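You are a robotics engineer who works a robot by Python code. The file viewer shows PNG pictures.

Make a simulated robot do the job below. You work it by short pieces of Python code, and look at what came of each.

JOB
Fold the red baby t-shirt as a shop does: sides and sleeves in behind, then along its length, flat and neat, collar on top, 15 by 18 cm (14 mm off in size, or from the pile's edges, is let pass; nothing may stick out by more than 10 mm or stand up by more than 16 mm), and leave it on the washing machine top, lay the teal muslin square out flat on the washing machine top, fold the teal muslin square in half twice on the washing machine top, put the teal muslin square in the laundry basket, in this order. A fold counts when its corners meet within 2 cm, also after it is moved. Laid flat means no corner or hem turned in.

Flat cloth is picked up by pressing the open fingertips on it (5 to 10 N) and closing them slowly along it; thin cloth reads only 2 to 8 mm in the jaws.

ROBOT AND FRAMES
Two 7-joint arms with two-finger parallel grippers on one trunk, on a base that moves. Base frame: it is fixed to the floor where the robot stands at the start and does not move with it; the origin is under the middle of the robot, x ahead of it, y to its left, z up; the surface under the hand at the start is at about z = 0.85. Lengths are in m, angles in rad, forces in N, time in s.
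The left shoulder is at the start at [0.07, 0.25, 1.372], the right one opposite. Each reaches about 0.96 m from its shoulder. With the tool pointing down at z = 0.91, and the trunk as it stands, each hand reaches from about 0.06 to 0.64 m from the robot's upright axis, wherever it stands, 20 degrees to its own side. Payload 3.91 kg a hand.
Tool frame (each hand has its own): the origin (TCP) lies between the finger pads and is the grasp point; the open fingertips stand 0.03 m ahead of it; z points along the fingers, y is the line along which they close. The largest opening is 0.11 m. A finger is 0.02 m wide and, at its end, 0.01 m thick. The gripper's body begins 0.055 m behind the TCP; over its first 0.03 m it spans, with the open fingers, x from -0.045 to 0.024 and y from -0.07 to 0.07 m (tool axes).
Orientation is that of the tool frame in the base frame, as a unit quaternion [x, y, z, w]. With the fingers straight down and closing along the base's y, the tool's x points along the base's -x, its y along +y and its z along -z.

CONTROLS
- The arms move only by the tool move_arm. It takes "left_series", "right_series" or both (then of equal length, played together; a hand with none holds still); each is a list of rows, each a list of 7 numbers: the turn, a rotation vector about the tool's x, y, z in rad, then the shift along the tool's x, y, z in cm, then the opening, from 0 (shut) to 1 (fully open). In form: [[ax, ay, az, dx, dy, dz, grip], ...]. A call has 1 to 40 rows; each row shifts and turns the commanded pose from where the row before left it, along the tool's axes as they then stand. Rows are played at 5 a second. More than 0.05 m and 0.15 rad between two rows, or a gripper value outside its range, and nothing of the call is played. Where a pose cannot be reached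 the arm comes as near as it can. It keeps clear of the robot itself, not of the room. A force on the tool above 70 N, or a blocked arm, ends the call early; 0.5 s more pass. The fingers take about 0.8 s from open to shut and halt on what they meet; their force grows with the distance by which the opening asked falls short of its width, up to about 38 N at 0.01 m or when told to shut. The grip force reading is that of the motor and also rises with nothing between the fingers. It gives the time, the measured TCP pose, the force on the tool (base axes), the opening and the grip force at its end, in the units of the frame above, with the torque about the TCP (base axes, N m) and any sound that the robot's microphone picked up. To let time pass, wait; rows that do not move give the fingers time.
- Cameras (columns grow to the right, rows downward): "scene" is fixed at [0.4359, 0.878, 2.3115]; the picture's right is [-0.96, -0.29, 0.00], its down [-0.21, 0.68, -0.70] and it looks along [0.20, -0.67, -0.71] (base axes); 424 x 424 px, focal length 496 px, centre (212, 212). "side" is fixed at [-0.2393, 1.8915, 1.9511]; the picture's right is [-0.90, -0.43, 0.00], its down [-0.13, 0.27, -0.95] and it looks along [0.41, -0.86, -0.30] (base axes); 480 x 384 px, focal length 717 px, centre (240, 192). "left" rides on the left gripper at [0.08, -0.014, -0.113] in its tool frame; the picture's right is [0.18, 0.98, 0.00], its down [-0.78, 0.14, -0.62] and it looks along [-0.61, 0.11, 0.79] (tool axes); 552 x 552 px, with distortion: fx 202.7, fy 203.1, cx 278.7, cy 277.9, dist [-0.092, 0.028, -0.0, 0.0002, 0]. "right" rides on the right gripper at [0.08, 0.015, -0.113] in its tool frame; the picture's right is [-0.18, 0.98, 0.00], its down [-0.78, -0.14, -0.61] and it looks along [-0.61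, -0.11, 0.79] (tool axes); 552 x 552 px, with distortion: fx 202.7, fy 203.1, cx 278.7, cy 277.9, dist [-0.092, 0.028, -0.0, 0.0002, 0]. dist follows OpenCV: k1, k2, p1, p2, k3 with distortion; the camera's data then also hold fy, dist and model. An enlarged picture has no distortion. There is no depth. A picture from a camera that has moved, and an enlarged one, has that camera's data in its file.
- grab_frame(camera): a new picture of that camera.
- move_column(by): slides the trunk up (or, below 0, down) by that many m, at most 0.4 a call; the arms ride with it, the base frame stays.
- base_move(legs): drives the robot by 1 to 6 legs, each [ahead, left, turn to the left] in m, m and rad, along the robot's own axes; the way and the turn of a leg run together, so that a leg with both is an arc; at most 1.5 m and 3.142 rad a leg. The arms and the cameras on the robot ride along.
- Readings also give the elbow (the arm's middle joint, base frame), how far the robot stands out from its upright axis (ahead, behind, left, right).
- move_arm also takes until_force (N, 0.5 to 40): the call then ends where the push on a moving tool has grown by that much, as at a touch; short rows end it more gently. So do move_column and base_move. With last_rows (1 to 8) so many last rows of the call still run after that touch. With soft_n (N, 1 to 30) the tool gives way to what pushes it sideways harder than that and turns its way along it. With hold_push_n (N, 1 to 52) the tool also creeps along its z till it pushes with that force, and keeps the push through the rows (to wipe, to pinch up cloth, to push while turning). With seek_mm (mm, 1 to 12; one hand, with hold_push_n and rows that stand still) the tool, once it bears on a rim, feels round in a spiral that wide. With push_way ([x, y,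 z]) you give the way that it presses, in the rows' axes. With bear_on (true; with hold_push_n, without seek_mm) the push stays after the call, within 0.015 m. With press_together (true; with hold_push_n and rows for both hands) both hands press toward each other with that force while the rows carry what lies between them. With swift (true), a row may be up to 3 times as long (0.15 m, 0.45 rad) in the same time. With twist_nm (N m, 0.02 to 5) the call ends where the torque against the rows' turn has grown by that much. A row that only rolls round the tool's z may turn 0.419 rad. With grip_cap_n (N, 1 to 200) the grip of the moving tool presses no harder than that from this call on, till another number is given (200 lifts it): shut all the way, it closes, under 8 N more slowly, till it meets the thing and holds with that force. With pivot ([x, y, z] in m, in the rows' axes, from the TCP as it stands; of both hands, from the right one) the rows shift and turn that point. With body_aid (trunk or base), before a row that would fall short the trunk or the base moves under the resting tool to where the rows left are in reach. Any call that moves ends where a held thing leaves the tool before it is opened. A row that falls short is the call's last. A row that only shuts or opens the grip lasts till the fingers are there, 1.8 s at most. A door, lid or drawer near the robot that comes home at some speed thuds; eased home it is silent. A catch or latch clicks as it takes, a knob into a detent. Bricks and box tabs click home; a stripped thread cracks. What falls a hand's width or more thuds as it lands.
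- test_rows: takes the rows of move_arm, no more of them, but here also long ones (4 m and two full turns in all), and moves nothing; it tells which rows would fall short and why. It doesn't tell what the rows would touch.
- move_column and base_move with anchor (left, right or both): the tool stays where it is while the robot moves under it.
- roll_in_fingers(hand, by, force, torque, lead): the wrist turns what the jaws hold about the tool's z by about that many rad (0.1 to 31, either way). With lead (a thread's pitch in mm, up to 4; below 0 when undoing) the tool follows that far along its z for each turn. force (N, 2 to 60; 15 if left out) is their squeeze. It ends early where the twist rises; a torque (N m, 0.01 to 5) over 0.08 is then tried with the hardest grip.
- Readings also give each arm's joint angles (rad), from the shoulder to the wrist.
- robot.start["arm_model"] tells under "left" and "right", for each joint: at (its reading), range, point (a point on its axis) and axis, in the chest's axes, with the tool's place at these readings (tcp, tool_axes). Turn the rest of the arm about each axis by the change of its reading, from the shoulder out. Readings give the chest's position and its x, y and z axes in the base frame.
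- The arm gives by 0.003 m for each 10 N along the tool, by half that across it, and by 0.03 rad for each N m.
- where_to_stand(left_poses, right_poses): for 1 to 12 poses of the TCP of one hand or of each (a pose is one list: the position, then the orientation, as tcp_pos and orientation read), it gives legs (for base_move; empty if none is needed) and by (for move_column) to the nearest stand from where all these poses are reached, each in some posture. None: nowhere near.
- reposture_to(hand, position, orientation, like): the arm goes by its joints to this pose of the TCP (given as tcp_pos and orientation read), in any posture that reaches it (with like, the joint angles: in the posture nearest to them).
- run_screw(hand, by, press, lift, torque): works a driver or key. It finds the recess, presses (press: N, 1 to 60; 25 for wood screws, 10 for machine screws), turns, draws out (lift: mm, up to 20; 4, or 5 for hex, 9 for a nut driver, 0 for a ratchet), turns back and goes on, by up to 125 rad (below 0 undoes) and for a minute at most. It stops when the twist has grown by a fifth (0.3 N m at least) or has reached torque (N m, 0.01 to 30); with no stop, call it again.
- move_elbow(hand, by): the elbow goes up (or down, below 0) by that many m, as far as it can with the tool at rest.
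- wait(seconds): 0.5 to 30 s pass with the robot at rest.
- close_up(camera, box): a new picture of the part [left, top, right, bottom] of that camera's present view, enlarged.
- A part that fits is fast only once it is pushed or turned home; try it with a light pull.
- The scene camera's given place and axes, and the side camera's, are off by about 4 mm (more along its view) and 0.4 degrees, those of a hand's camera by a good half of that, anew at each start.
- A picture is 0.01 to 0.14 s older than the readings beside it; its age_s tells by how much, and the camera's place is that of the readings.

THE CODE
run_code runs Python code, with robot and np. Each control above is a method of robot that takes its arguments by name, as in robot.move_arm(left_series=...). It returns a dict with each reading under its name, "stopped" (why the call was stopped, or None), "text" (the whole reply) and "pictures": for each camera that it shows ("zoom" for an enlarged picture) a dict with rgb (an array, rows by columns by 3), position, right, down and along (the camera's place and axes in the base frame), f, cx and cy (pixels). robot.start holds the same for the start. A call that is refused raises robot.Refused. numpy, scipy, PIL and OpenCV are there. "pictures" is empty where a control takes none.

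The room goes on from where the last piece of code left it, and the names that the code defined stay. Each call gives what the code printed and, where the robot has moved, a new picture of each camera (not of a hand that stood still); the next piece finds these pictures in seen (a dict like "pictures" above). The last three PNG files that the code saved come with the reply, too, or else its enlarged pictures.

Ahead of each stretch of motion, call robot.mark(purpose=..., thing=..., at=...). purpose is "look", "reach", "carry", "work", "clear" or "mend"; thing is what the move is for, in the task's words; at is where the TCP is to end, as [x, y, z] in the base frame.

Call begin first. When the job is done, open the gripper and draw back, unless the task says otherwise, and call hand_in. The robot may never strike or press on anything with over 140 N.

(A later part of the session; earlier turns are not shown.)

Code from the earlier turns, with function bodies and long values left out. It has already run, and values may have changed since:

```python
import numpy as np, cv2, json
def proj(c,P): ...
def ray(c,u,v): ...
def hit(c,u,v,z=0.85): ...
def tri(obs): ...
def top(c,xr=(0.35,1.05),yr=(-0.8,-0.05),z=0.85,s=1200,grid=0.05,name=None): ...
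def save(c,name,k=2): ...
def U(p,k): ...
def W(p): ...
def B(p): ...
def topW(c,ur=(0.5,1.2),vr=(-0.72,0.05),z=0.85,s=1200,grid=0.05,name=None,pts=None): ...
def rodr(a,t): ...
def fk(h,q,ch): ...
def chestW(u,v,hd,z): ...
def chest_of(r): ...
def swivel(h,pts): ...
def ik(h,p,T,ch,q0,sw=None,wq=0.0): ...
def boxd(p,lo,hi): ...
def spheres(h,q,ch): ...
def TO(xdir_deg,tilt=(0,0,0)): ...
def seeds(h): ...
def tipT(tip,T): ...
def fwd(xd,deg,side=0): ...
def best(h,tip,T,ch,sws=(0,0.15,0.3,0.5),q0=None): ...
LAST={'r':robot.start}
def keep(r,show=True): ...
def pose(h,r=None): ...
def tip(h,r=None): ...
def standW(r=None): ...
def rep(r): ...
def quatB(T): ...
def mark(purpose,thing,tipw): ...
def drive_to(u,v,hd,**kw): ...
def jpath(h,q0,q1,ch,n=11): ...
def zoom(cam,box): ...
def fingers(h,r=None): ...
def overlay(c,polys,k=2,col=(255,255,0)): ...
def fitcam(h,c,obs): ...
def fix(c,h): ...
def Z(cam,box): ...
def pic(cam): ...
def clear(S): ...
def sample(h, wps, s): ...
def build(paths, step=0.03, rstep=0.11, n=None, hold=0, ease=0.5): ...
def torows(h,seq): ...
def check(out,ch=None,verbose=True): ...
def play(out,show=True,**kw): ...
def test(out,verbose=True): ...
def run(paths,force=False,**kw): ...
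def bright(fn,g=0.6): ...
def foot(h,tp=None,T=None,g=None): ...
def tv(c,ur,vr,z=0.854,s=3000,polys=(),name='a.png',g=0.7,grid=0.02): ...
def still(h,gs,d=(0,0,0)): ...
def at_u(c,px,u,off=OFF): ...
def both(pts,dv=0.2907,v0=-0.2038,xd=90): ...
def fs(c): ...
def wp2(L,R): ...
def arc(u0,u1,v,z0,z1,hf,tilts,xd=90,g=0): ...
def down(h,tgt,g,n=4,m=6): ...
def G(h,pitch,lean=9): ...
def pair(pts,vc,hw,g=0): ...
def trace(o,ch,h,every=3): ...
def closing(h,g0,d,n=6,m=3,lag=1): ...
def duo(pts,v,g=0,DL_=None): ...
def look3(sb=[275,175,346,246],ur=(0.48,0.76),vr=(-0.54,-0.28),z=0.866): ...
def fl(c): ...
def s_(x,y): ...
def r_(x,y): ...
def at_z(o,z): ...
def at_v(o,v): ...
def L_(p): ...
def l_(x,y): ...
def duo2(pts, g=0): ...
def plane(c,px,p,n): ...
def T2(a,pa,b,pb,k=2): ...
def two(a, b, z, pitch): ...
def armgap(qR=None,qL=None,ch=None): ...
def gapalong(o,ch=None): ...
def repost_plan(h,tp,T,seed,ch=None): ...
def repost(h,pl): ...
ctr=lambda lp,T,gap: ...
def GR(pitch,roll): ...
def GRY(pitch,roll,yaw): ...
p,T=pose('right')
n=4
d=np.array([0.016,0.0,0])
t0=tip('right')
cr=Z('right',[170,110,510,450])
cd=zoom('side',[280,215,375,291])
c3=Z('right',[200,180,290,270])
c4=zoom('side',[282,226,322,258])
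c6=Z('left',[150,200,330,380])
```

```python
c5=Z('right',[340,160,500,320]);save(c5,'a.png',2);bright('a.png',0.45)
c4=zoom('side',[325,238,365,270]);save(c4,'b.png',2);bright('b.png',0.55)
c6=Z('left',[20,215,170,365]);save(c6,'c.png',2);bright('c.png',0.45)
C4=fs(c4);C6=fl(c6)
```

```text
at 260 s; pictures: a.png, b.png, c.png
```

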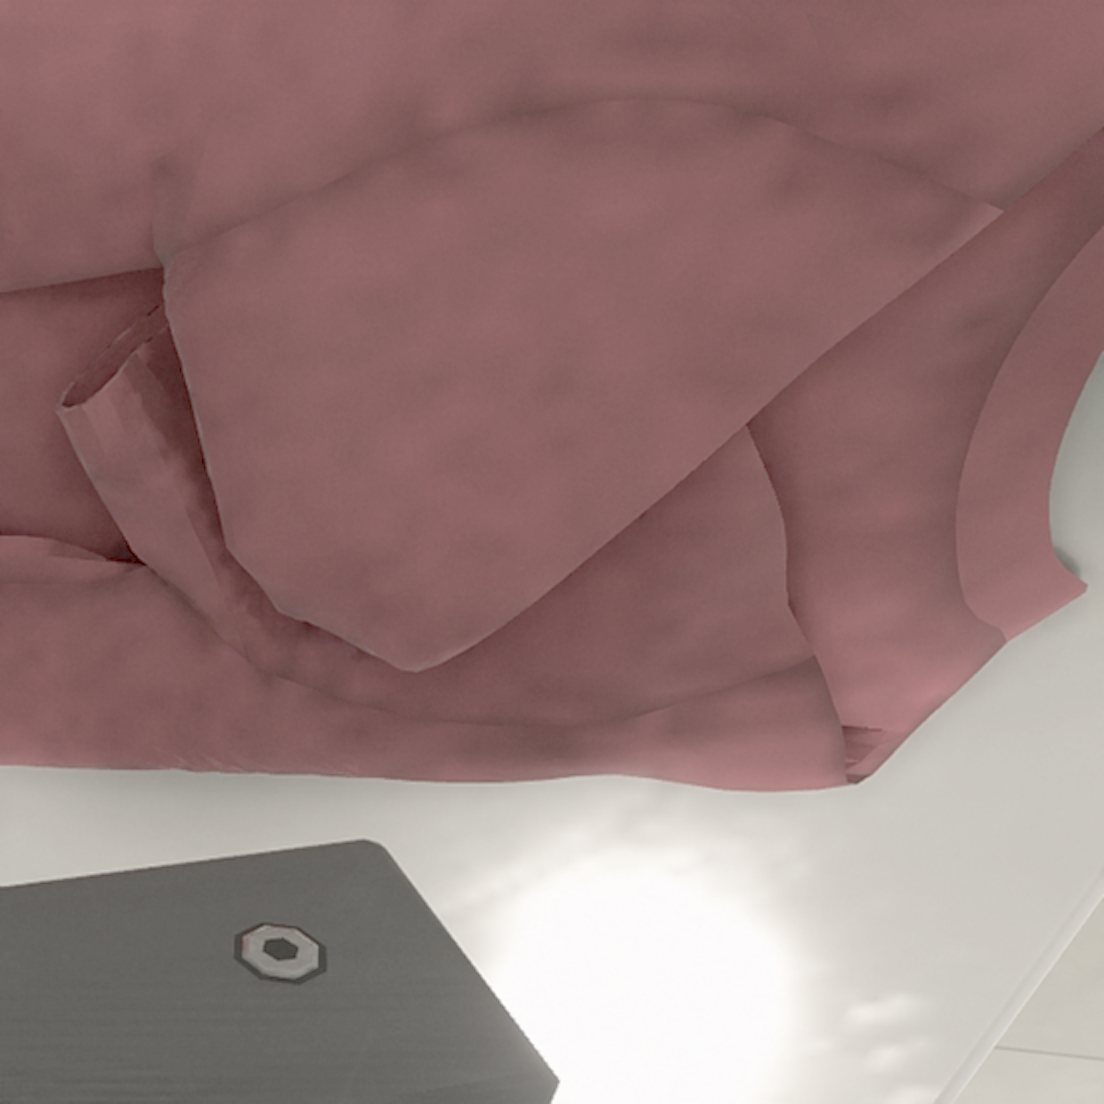

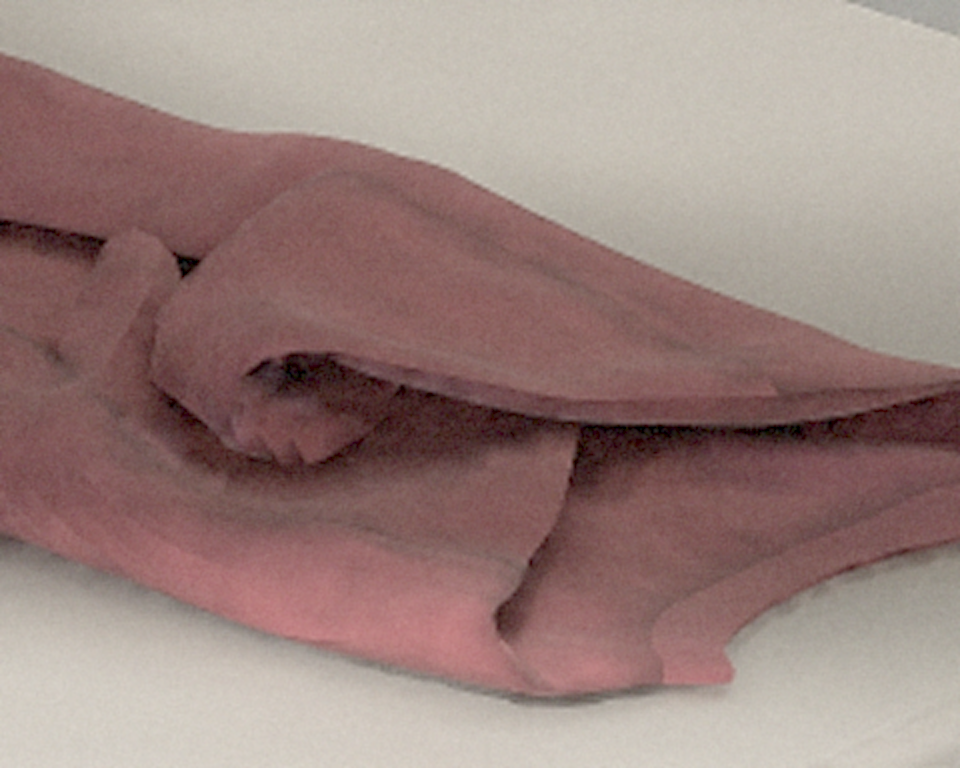

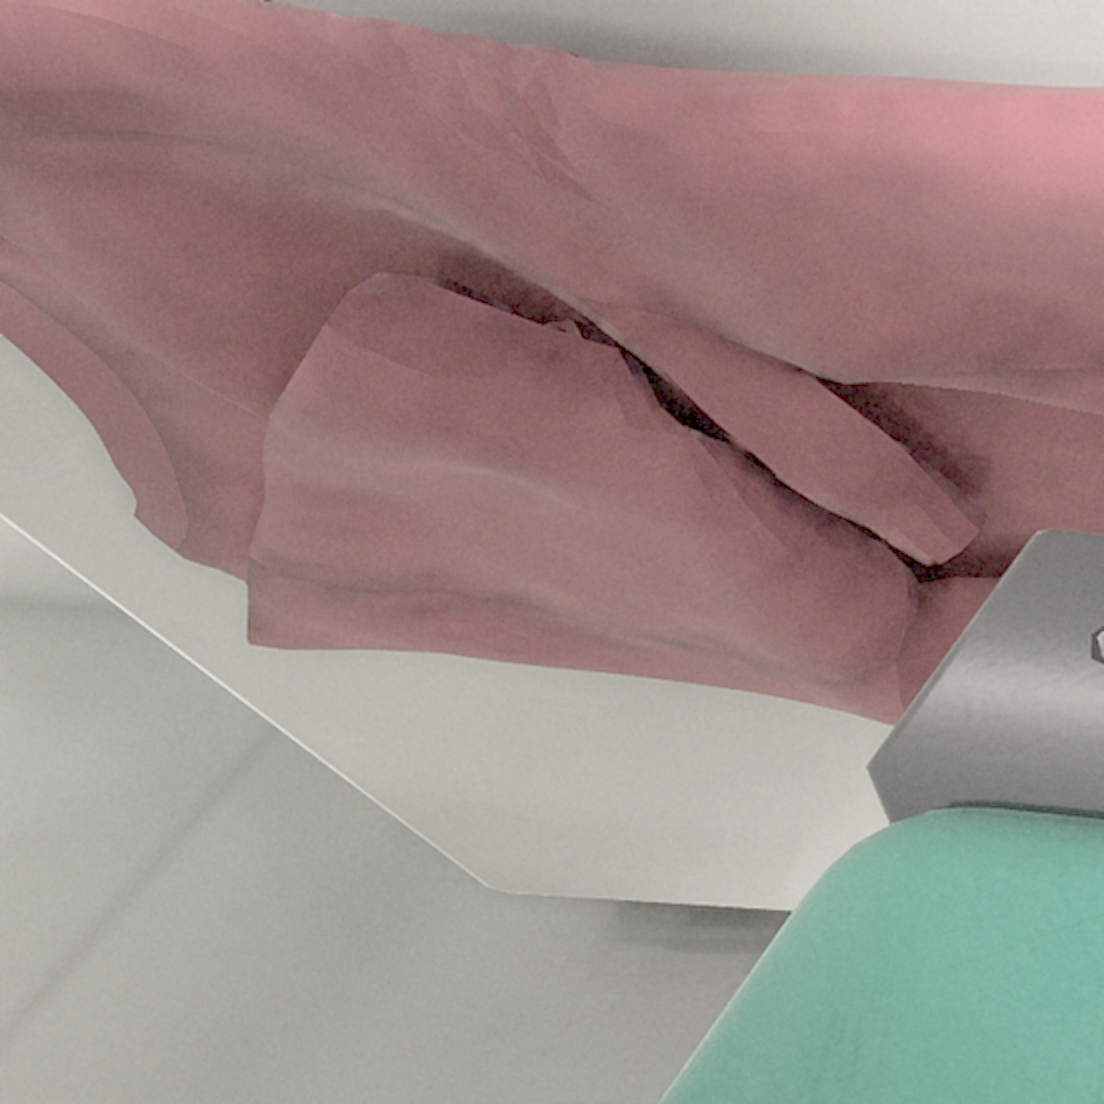

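```python
for n,a,pa,b,pb in [('seam',c5,(1000,210),C4,(778,393)),('apex',c5,(418,668),C4,(250,375)),('apex',c5,(418,668),C6,(385,275)),('apex',c5,(418,668),C4,(225,435)),('e1',c5,(520,598),C4,(345,358)),('e1',c5,(520,598),C4,(400,375)),('e2',c5,(650,505),C4,(500,392)),('e2',c5,(650,505),C4,(540,398)),('armpit',c5,(165,268),C6,(915,575)),('lowfold',c5,(228,545),C6,(690,430)),('Ltip',c5,(1086,588),C4,(732,680))]:
    print(n,T2(a,pa,b,pb))
```

```text
seam (array([ 0.6414, -0.4323,  0.8702]), 4.4)
apex (array([ 0.6961, -0.3629,  0.8787]), 4.7)
apex (array([ 0.6979, -0.3572,  0.8697]), 4.2)
apex (array([ 0.695 , -0.3569,  0.8701]), 2.9)
e1 (array([ 0.6858, -0.3771,  0.88  ]), 1.3)
e1 (array([ 0.6817, -0.379 ,  0.8785]), 10.4)
e2 (array([ 0.6689, -0.3925,  0.8746]), 6.0)
e2 (array([ 0.6661, -0.3942,  0.8742]), 12.5)
armpit (array([ 0.744 , -0.4276,  0.8623]), 3.5)
lowfold (array([ 0.7301, -0.3811,  0.8715]), 1.6)
Ltip (array([ 0.6011, -0.3659,  0.8527]), 3.9)
at 260 s; pictures: none, as the robot has not moved
```

```python
T=GRY(57,0,-22);gap=0.034
c0=ctr((0.662,-0.381,0.870),T,gap);print(c0)
mark('mend','red baby t-shirt',c0)
pl=repost_plan('right',c0+[-0.02,0.008,0.075],GRY(52,0,-22),[-0.45,-0.1,-0.2,2.1,-0.9,-0.8,-0.8])
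q0=np.array(LAST['r']['right_joint angles']);print([float(round(armgap(q0*(1-a)+pl[2]*a),3)) for a in np.linspace(0,1,8)])
P={'right':[((0.72,-0.40,0.975),GRY(36,0,-10),gap),(c0+[-0.012,0.005,0.045],GRY(54,0,-21),gap),(c0,T,gap)]}
o=build(P);check(o);print(gapalong(o));trace(o,chest_of(LAST['r']),'right',2)
```

```text
[ 0.6706 -0.3845  0.8843]
[-0.46 -0.23 -0.32  2.15 -0.86 -0.99 -0.91] e 0.0 sw -0.55 {'wall': 0.079, 'shelf': 0.179, 'basket': 0.334, 'top': 0.098, 'back': 0.277}
[[ 0.807 -0.424  0.976]
 [ 0.787 -0.42   0.955]
 [ 0.766 -0.416  0.942]
 [ 0.743 -0.41   0.934]
 [ 0.72  -0.403  0.933]
 [ 0.697 -0.395  0.937]
 [ 0.673 -0.386  0.946]
 [ 0.651 -0.376  0.959]]
[0.041, 0.046, 0.047, 0.06, 0.08, 0.095, 0.102, 0.11]
 chk right 10 err 0.0000 marg [0.69 0.19 2.27 0.34 1.86 0.32 1.49] end sw -0.54 {'top': 0.018}
[0.048 0.059 0.071 0.081 0.093 0.103 0.117 0.127 0.136 0.144]
right [ 0.792 -0.42   0.974] [ 0.18 -0.09 -0.05  1.9  -0.12 -1.69 -1.52] e0.000 elb [ 0.38 -0.43  1.01]
right [ 0.746 -0.408  0.975] [-0.01 -0.12 -0.11  2.07 -0.24 -1.54 -1.41] e0.000 elb [ 0.3  -0.42  1.  ]
right [ 0.698 -0.393  0.97 ] [-0.23 -0.16 -0.22  2.17 -0.46 -1.29 -1.24] e0.000 elb [ 0.21 -0.41  1.01]
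right [ 0.661 -0.38   0.939] [-0.43 -0.2  -0.29  2.11 -0.78 -0.96 -0.94] e0.000 elb [ 0.14 -0.39  1.04]
right [ 0.664 -0.382  0.901] [-0.45 -0.21 -0.26  1.97 -0.96 -0.79 -0.73] e0.000 elb [ 0.13 -0.39  1.04]
at 260 s; pictures: none, as the robot has not moved
```

```python
r=run(P,step=0.025)
cr=Z('right',[225,150,375,300]);save(cr,'a.png',2);bright('a.png',0.5)
cd=zoom('side',[322,234,372,274]);save(cd,'b.png',2);bright('b.png',0.55)
c6=Z('left',[10,205,160,355]);save(c6,'c.png',2);bright('c.png',0.45)
```

```text
chk right 11 err 0.0000 marg [0.69 0.19 2.27 0.34 1.86 0.32 1.48] end sw -0.54 {'top': 0.018}
t 262.5 stopped None stand [ 0.2101 -0.2248  0.0236  1.4016]
  left tip [ 0.8846 -0.3247  0.8776] z [ 0.03 -0.17 -0.98] x [ 0.    0.98 -0.17] F [-0.   0.4  0.1] gap 0.0035 gf 38.2
     q [ 0.85 -0.27 -0.72  0.62  0.5  -1.32 -0.99] elb [ 0.571 -0.084  1.161] sw 0.41 {}
  right tip [ 0.6706 -0.3845  0.8848] z [ 0.78 -0.31 -0.54] x [-0.37 -0.93 -0.  ] F [-0.5 -1.7 -0.9] gap 0.0336 gf 0.1
     q [-0.41 -0.11 -0.32  1.92 -1.   -0.84 -0.59] elb [ 0.143 -0.424  1.03 ] sw -0.41 {'wall': 0.079, 'top': 0.02}
at 262 s; pictures: scene, right, side, a.png, b.png, c.png
```

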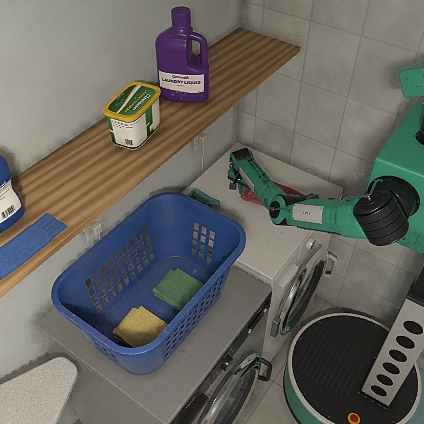

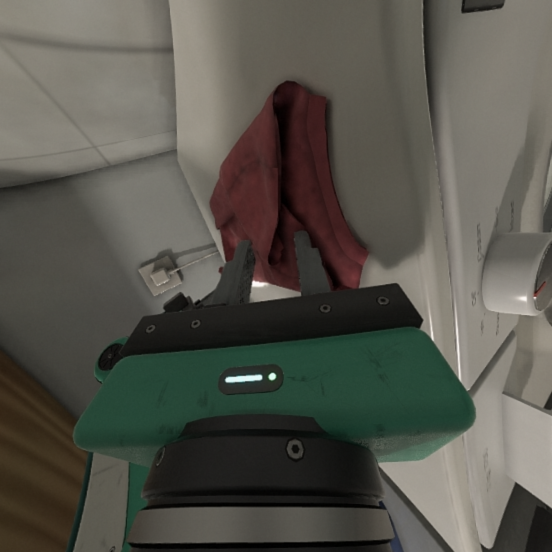

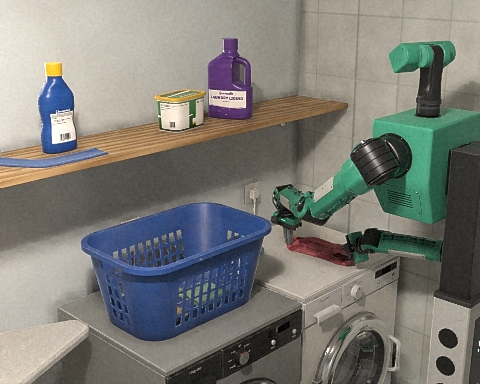

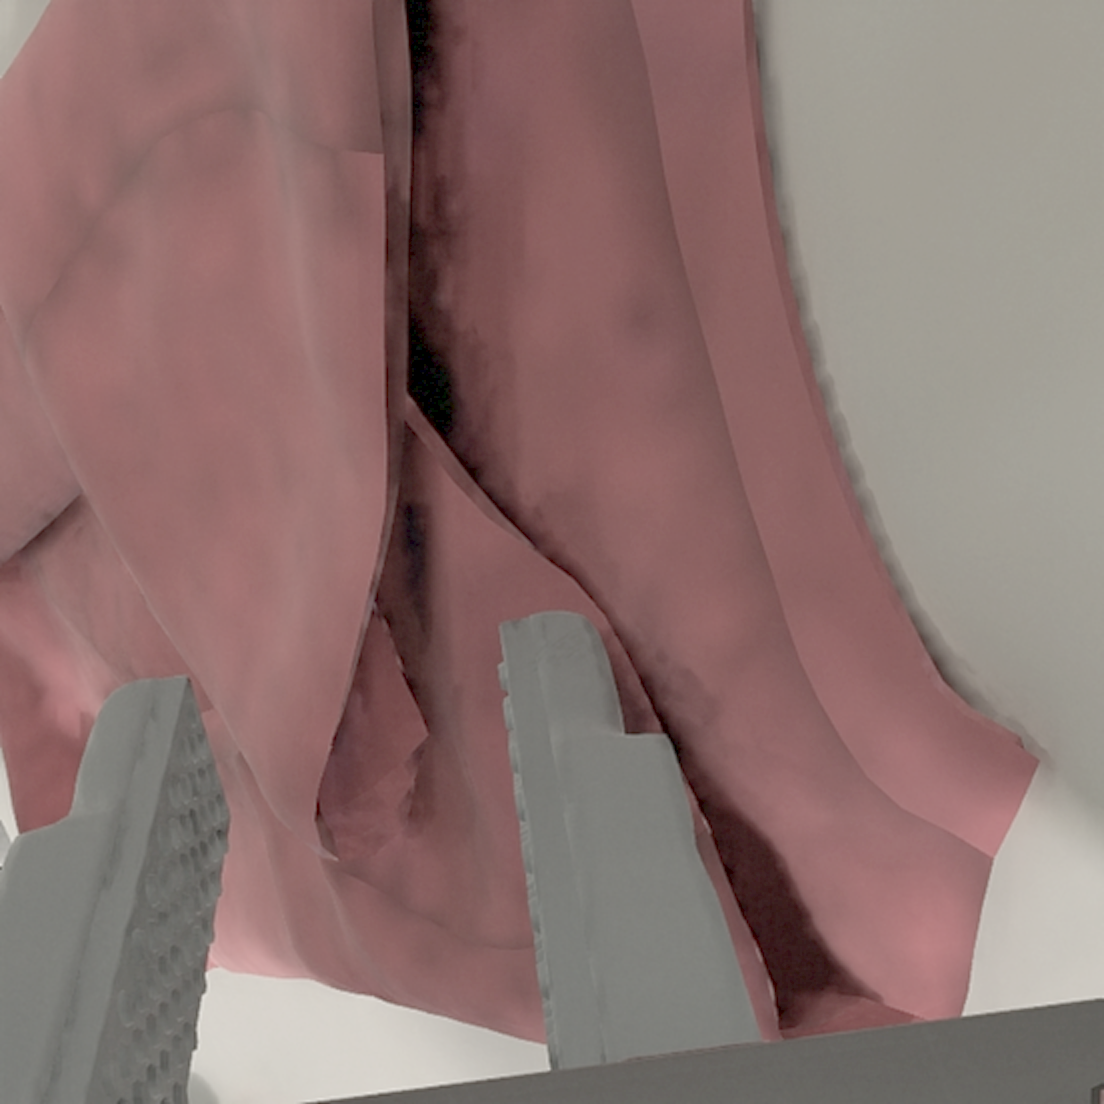

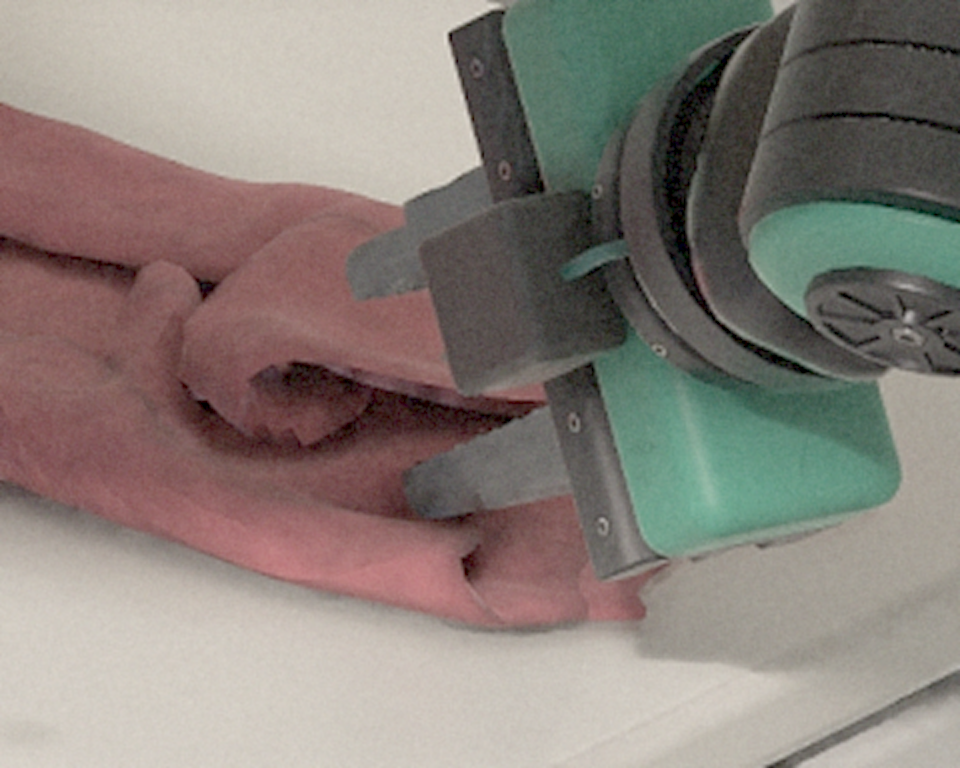

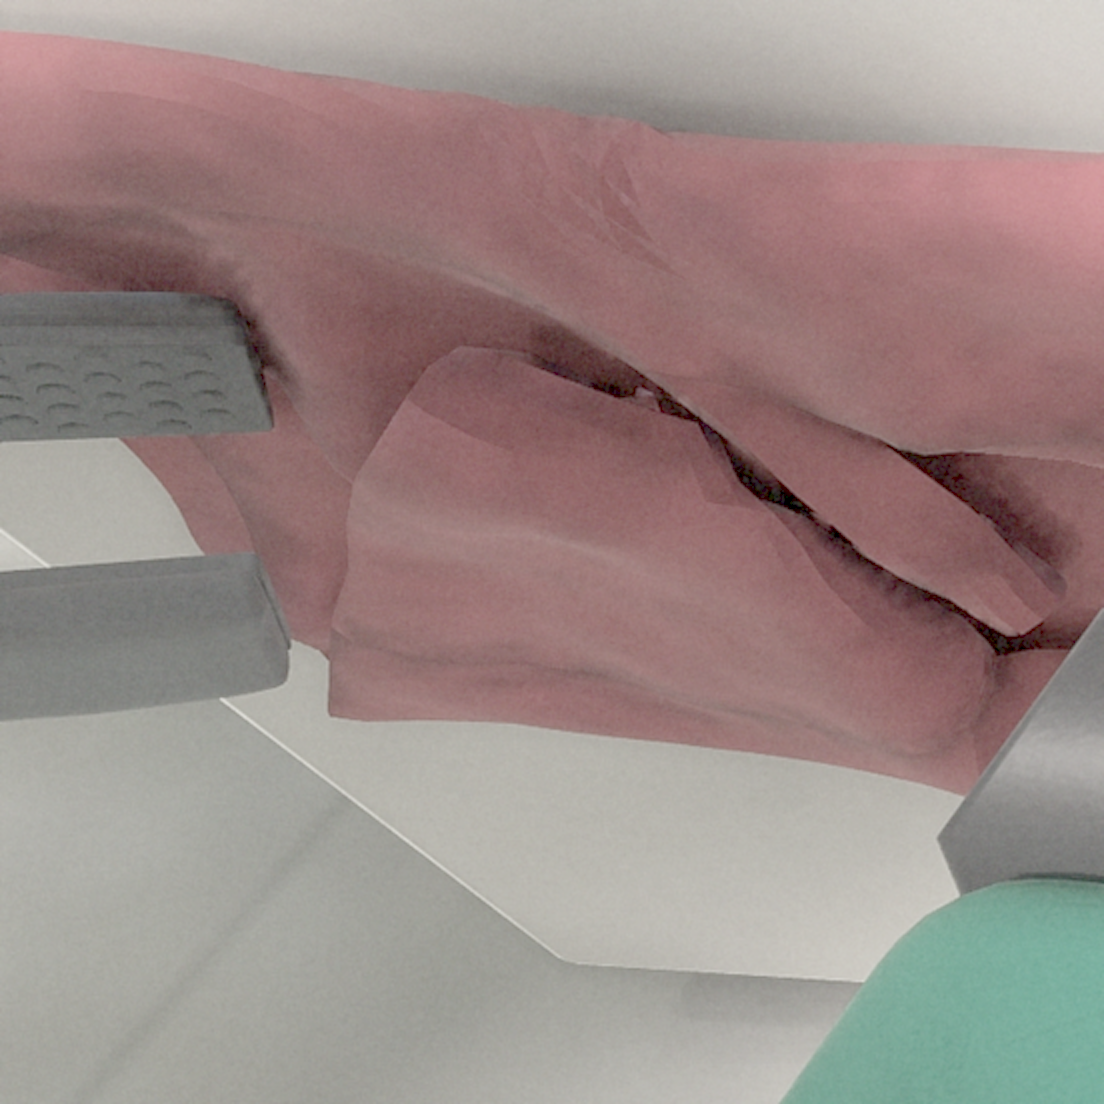

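```python
T=GRY(57,0,-22)
lp=np.array([0.688,-0.392,0.8705])
r=run({'right':[(ctr(lp,T,0.032),T,0.032)]},step=0.008,show=False)
seq=[]
for i,g in enumerate([0.025,0.018,0.011,0.005,0,0,0]):
    a=min(1,(i+1)/4);gg=max(g,0.002)
    seq.append((tipT(ctr(lp+a*np.array([0.003,-0.001,0.011]),T,gg),T)+1e-5*i,T,g))
r=play({'right':seq})
r=run({'right':[((0.698,-0.397,0.905),GRY(66,5,-20),0),((0.704,-0.404,0.925),GRY(76,12,-18),0)]},step=0.008,rstep=0.08)
cr=Z('right',[190,110,410,330]);save(cr,'a.png',2);bright('a.png',0.5)
cd=zoom('side',[305,218,375,274]);save(cd,'b.png',2);bright('b.png',0.55)
c6=Z('left',[10,205,190,385]);save(c6,'c.png',2);bright('c.png',0.45)
```

```text
chk right 5 err 0.0000 marg [0.76 0.29 2.25 0.61 1.88 1.16 2.38] end sw -0.32 {'top': 0.018}
t 265.7 stopped None stand [ 0.2101 -0.2248  0.0236  1.4016]
  left tip [ 0.8846 -0.3247  0.8776] z [ 0.03 -0.17 -0.98] x [ 0.    0.98 -0.17] F [-0.1  0.4  0.2] gap 0.0035 gf 38.2
     q [ 0.85 -0.27 -0.72  0.62  0.5  -1.32 -0.99] elb [ 0.571 -0.084  1.161] sw 0.41 {}
  right tip [ 0.6914 -0.3925  0.8822] z [ 0.77 -0.32 -0.54] x [-0.38 -0.92  0.  ] F [-0.8 -2.2 -1.1] gap 0.0032 gf 30.9
     q [-0.35 -0.11 -0.3   1.88 -0.96 -0.85 -0.61] elb [ 0.163 -0.425  1.023] sw -0.35 {'wall': 0.079, 'top': 0.018}
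 chk right 7 err 0.0000 marg [0.76 0.3  2.27 0.63 1.45 1.19 2.43] end sw -0.32 {'top': 0.017}
t 267.7 stopped None stand [ 0.2101 -0.2248  0.0236  1.4016]
  left tip [ 0.8846 -0.3248  0.8776] z [ 0.03 -0.17 -0.98] x [ 0.    0.98 -0.17] F [-0.2  0.5  0.3] gap 0.0035 gf 37.7
     q [ 0.85 -0.27 -0.72  0.62  0.5  -1.32 -0.99] elb [ 0.571 -0.084  1.161] sw 0.41 {}
  right tip [ 0.7044 -0.4036  0.9246] z [ 0.93 -0.29 -0.24] x [-0.34 -0.92 -0.2 ] F [-1.1 -3.2 -0.9] gap 0.0032 gf 30.9
     q [-0.4  -0.08 -0.27  1.86 -1.44 -0.58 -0.01] elb [ 0.144 -0.437  1.028] sw -0.35 {'wall': 0.079, 'top': 0.023}
at 268 s; pictures: scene, right, side, a.png, b.png, c.png
```

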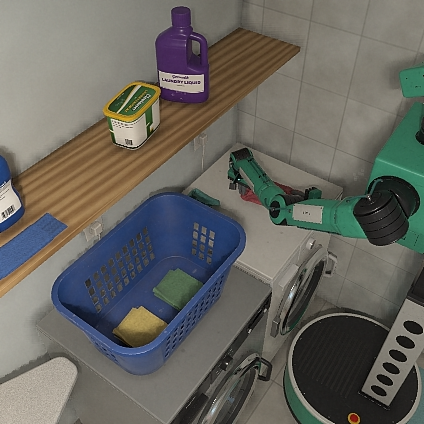

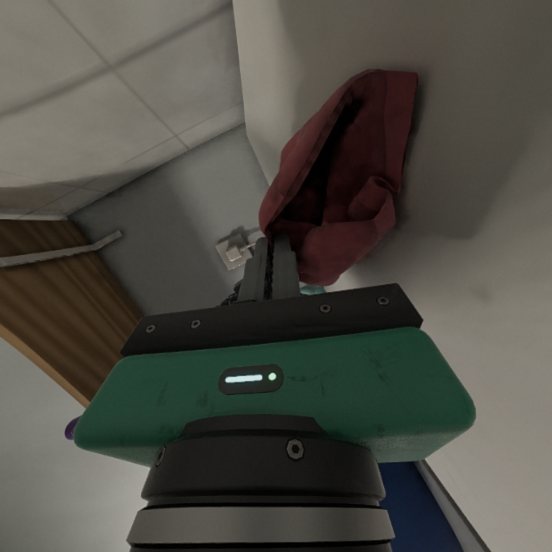

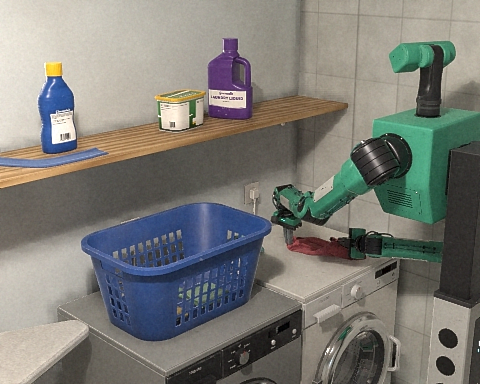

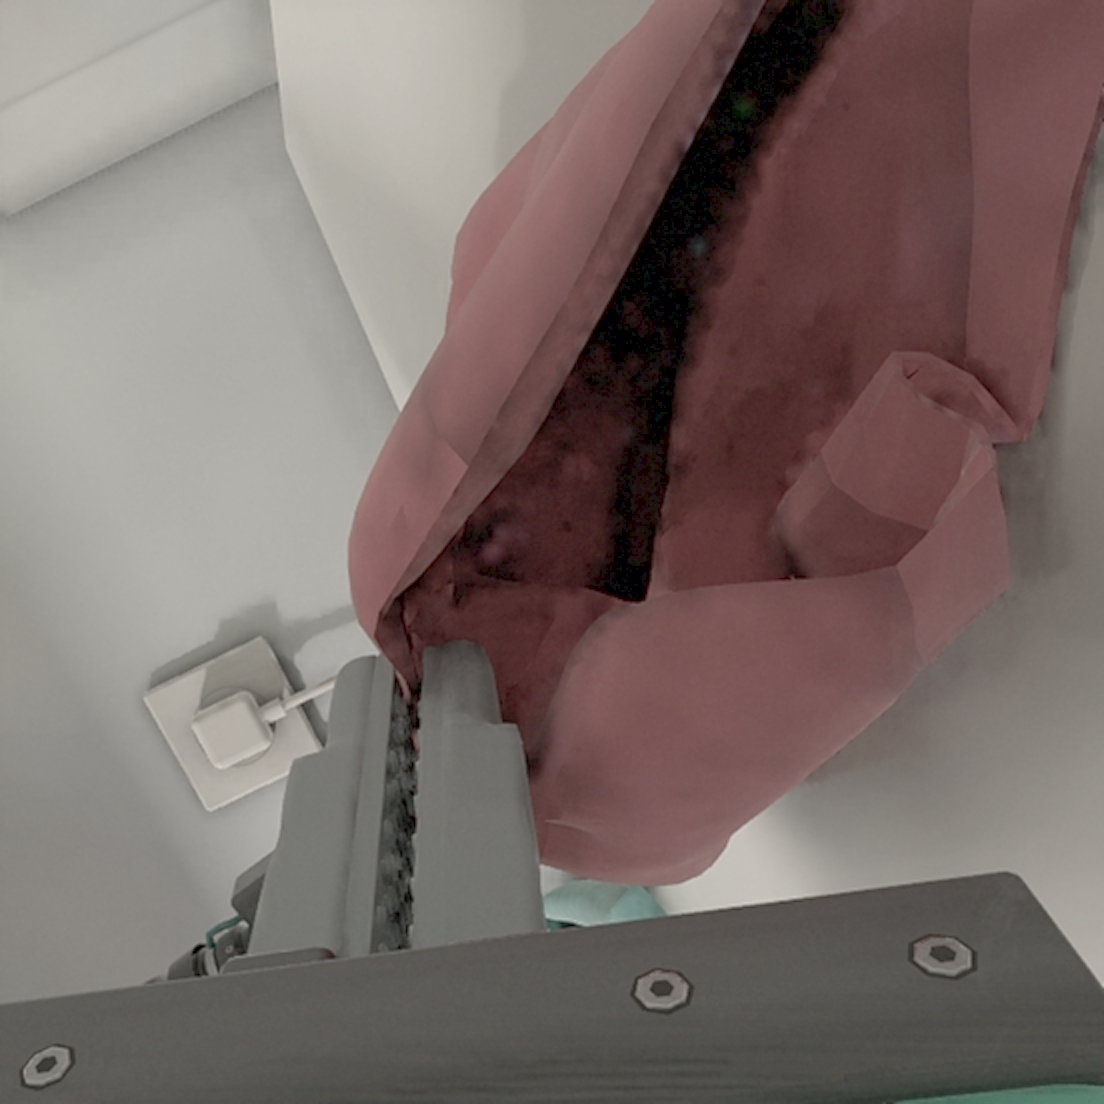

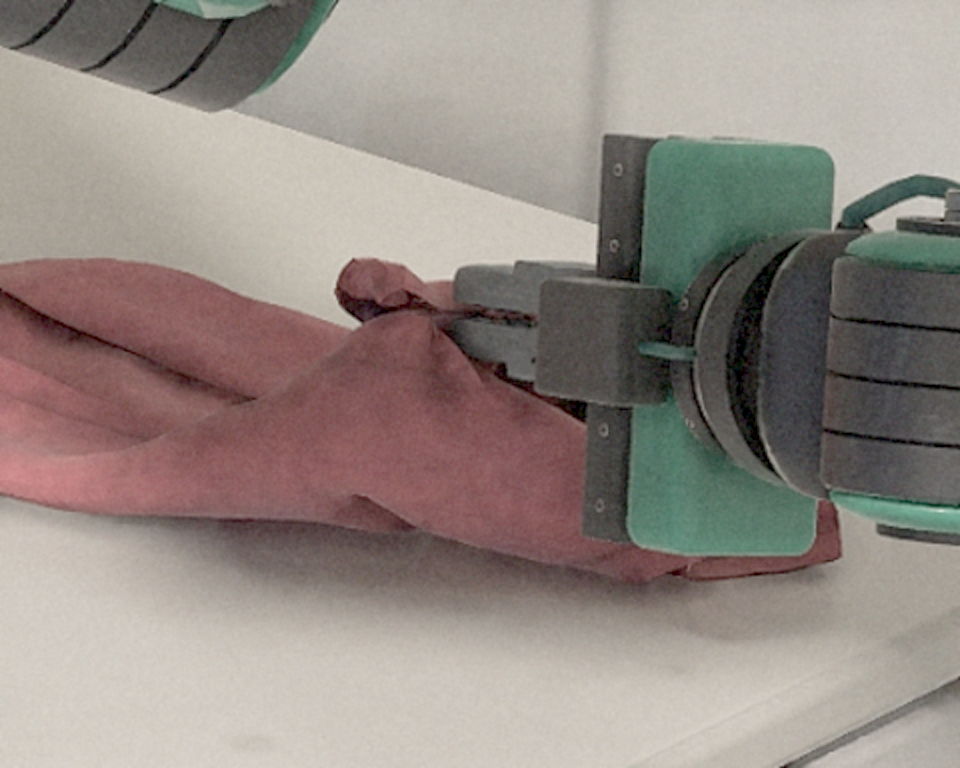

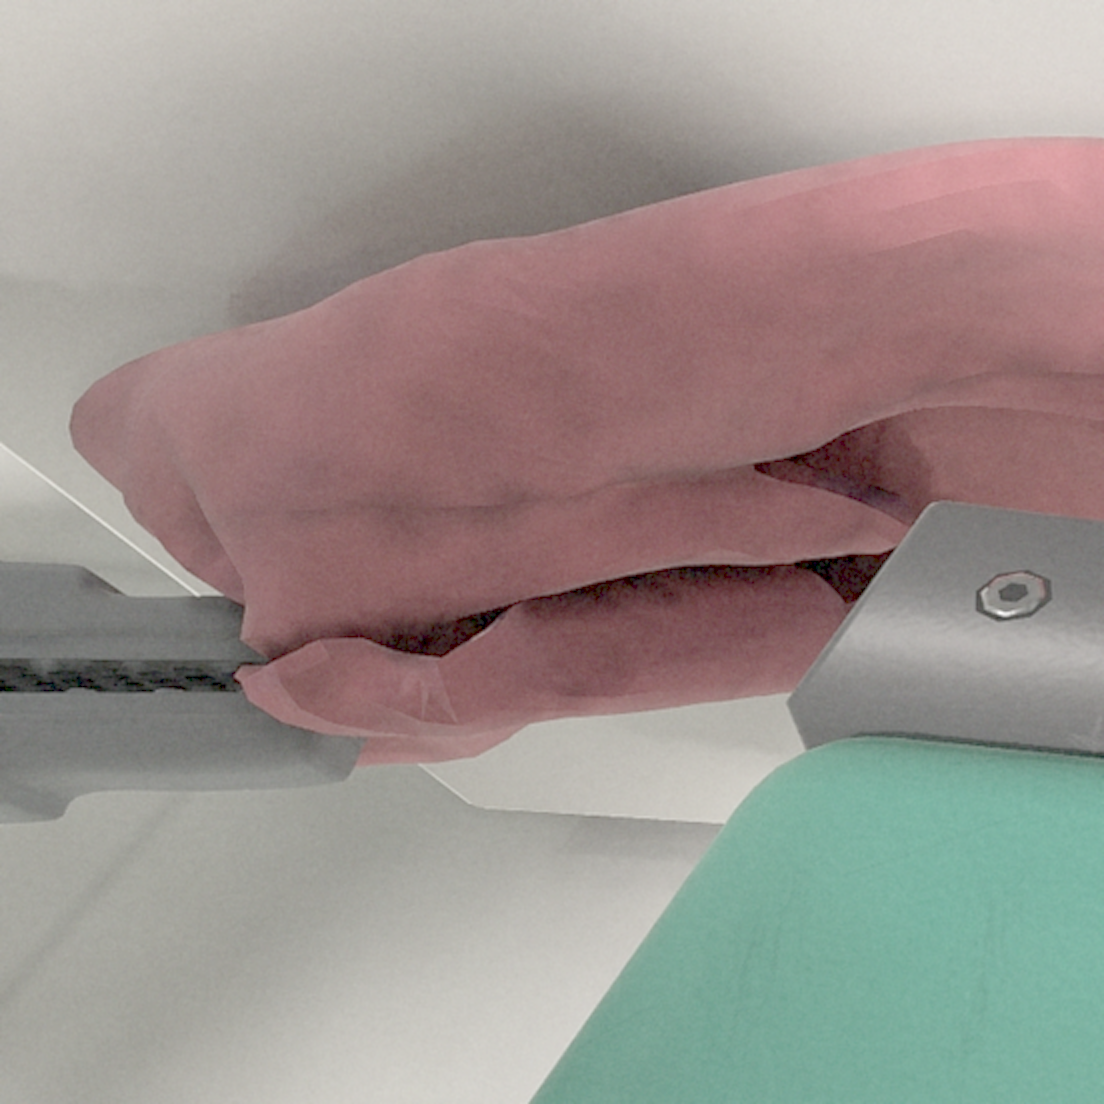

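```python
mark('mend','red baby t-shirt',(0.65,-0.36,0.93))
r=run({'right':[((0.696,-0.385,0.903),GRY(66,4,-20),0),((0.686,-0.36,0.886),GRY(56,0,-20),0)]},step=0.01,rstep=0.09,show=False)
r=run({'right':[((0.686,-0.36,0.889),GRY(55,0,-20),0.016),((0.662,-0.352,0.902),GRY(53,0,-20),0.02),((0.648,-0.35,0.95),GRY(42,0,-25),0.03)]},step=0.012,rstep=0.1)
cr=Z('right',[170,40,470,340]);save(cr,'a.png',2);bright('a.png',0.5)
cd=zoom('side',[290,218,380,290]);save(cd,'b.png',2);bright('b.png',0.55)
tv(cr,(0.57,0.85),(-0.52,-0.28),z=0.862,s=3400,name='c.png',g=0.5)
```

```text
chk right 8 err 0.0000 marg [0.75 0.26 2.23 0.63 1.49 1.15 2.36] end sw -0.42 {'top': 0.019}
 chk right 9 err 0.0000 marg [0.75 0.14 2.19 0.39 1.93 0.78 2.07] end sw -0.52 {'top': 0.027}
t 272.3 stopped None stand [ 0.2101 -0.2248  0.0236  1.4015]
  left tip [ 0.8846 -0.3244  0.8776] z [ 0.03 -0.17 -0.98] x [ 0.    0.98 -0.17] F [0.1 0.  0.3] gap 0.0035 gf 37.3
     q [ 0.85 -0.27 -0.72  0.62  0.5  -1.32 -0.99] elb [ 0.571 -0.084  1.161] sw 0.41 {}
  right tip [ 0.6473 -0.3494  0.9503] z [ 0.6  -0.28 -0.74] x [-0.42 -0.91  0.  ] F [-0.6 -1.5 -1.1] gap 0.0293 gf 0.1
     q [-0.33 -0.16 -0.44  2.13 -0.78 -1.32 -0.84] elb [ 0.172 -0.403  1.024] sw -0.39 {'wall': 0.08}
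at 272 s; pictures: scene, right, side, a.png, b.png, c.png
```

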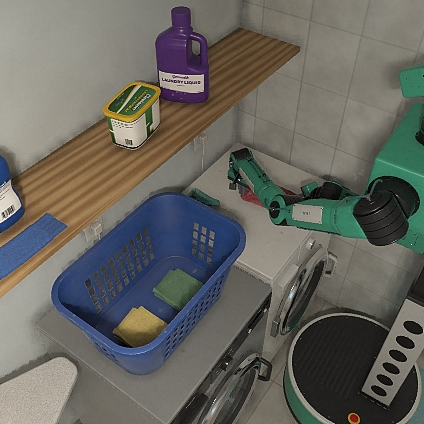

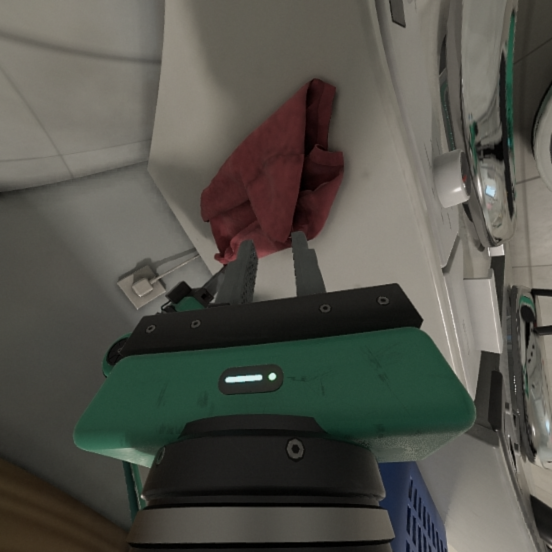

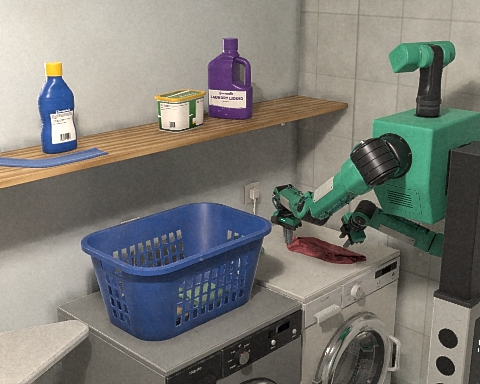

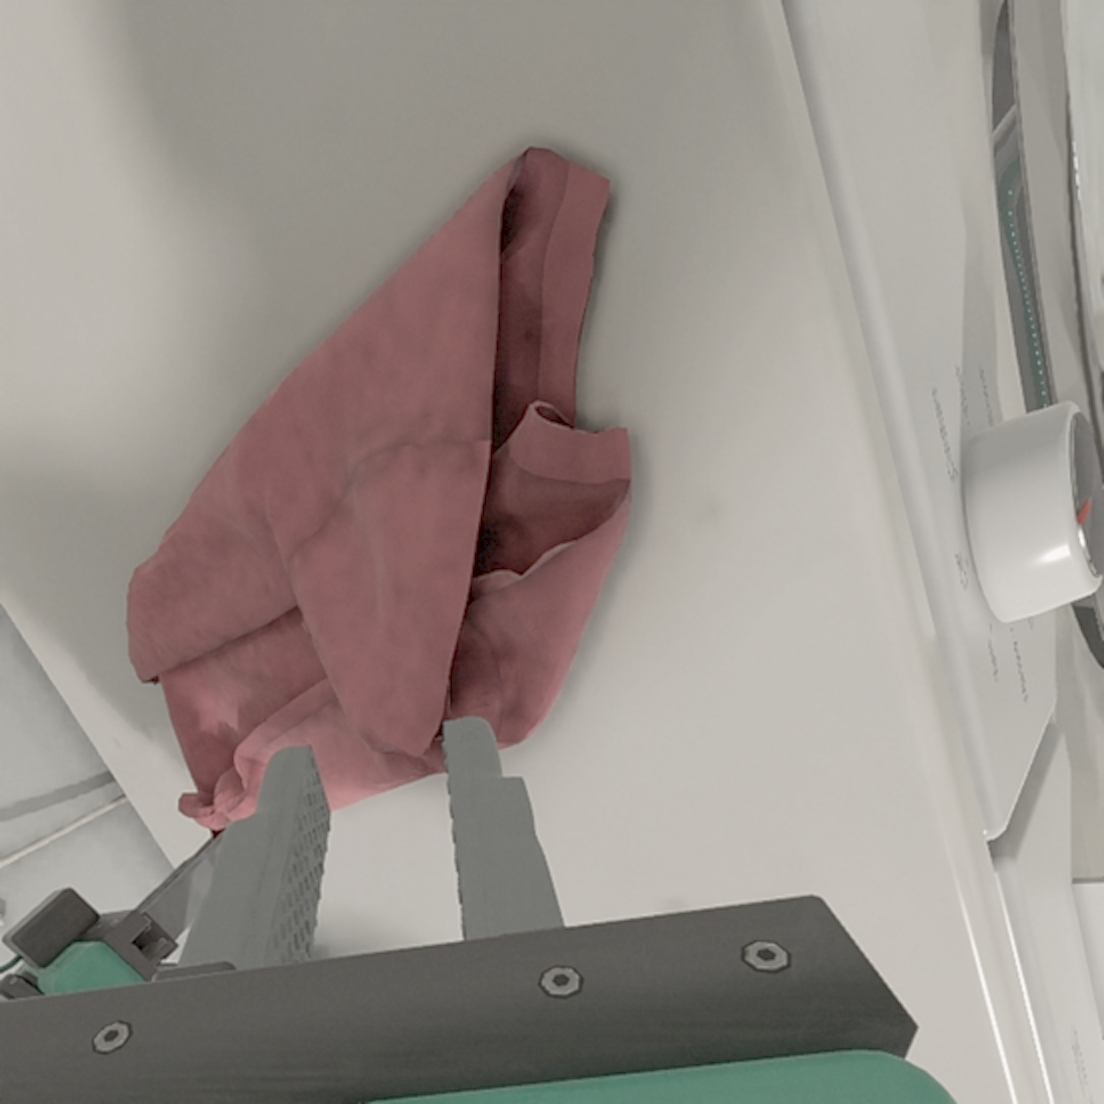

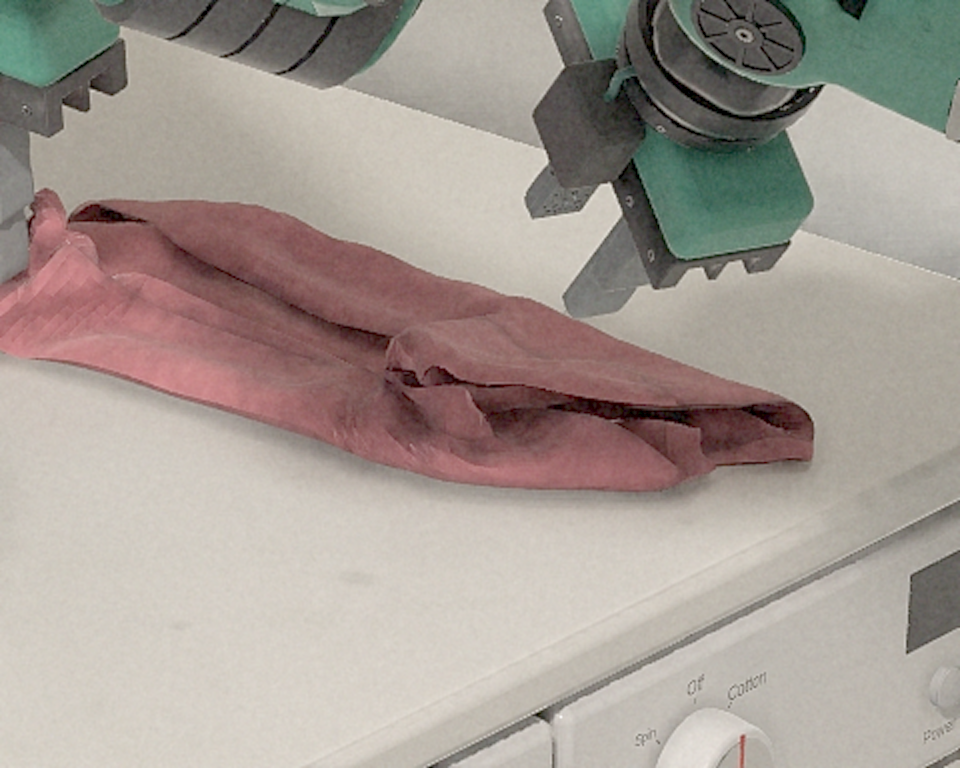

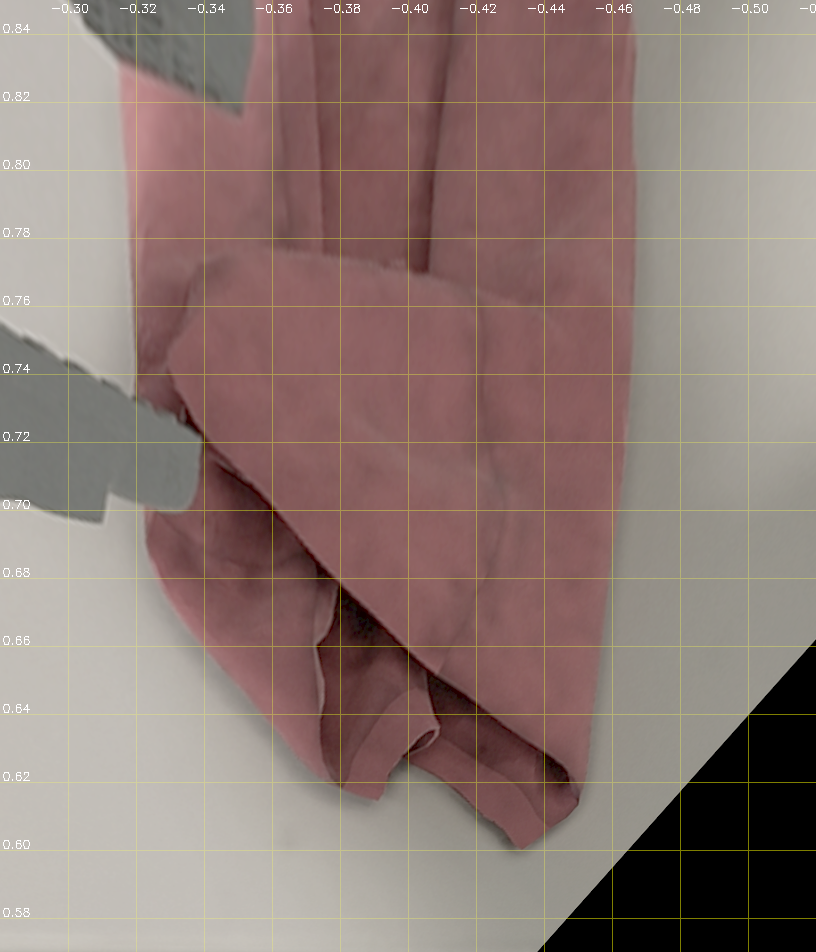

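```python
mark('mend','red baby t-shirt',(0.648,-0.368,0.866))
P={'right':[((0.648,-0.36,0.945),fwd(215,25),0.03),((0.648,-0.368,0.925),fwd(180,14),0.03)]}
o=build(P);check(o);print(gapalong(o))
r=run(P,rstep=0.13)
cr=Z('right',[190,130,370,310]);save(cr,'a.png',2);bright('a.png',0.5)
cd=zoom('side',[322,234,372,274]);save(cd,'b.png',2);bright('b.png',0.55)
c6=Z('left',[10,205,160,355]);save(c6,'c.png',2);bright('c.png',0.45)
```

```text
chk right 15 err 0.0000 marg [0.83 0.01 2.16 0.33 2.12 0.34 2.17] end sw -0.51 {}
[0.079 0.082 0.088 0.093 0.098 0.105 0.105 0.104 0.099 0.096 0.093 0.091 0.089 0.088 0.087]
 chk right 13 err 0.0000 marg [0.83 0.01 2.16 0.33 2.12 0.34 2.17] end sw -0.51 {}
t 275.2 stopped None stand [ 0.2101 -0.2248  0.0236  1.4013]
  left tip [ 0.8846 -0.3248  0.8776] z [ 0.03 -0.17 -0.98] x [ 0.    0.98 -0.17] F [-0.1  0.5  0.2] gap 0.0035 gf 38.6
     q [ 0.85 -0.27 -0.72  0.62  0.5  -1.32 -0.99] elb [ 0.57  -0.084  1.16 ] sw 0.41 {}
  right tip [ 0.648  -0.3678  0.9242] z [ 0.24 -0.   -0.97] x [-0.97  0.   -0.24] F [-0.3 -0.2  0.1] gap 0.0293 gf 0.1
     q [-0.14 -0.16 -0.18  2.1  -0.22 -1.74  0.09] elb [ 0.247 -0.405  1.008] sw -0.23 {'wall': 0.079}
at 275 s; pictures: scene, right, side, a.png, b.png, c.png
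```

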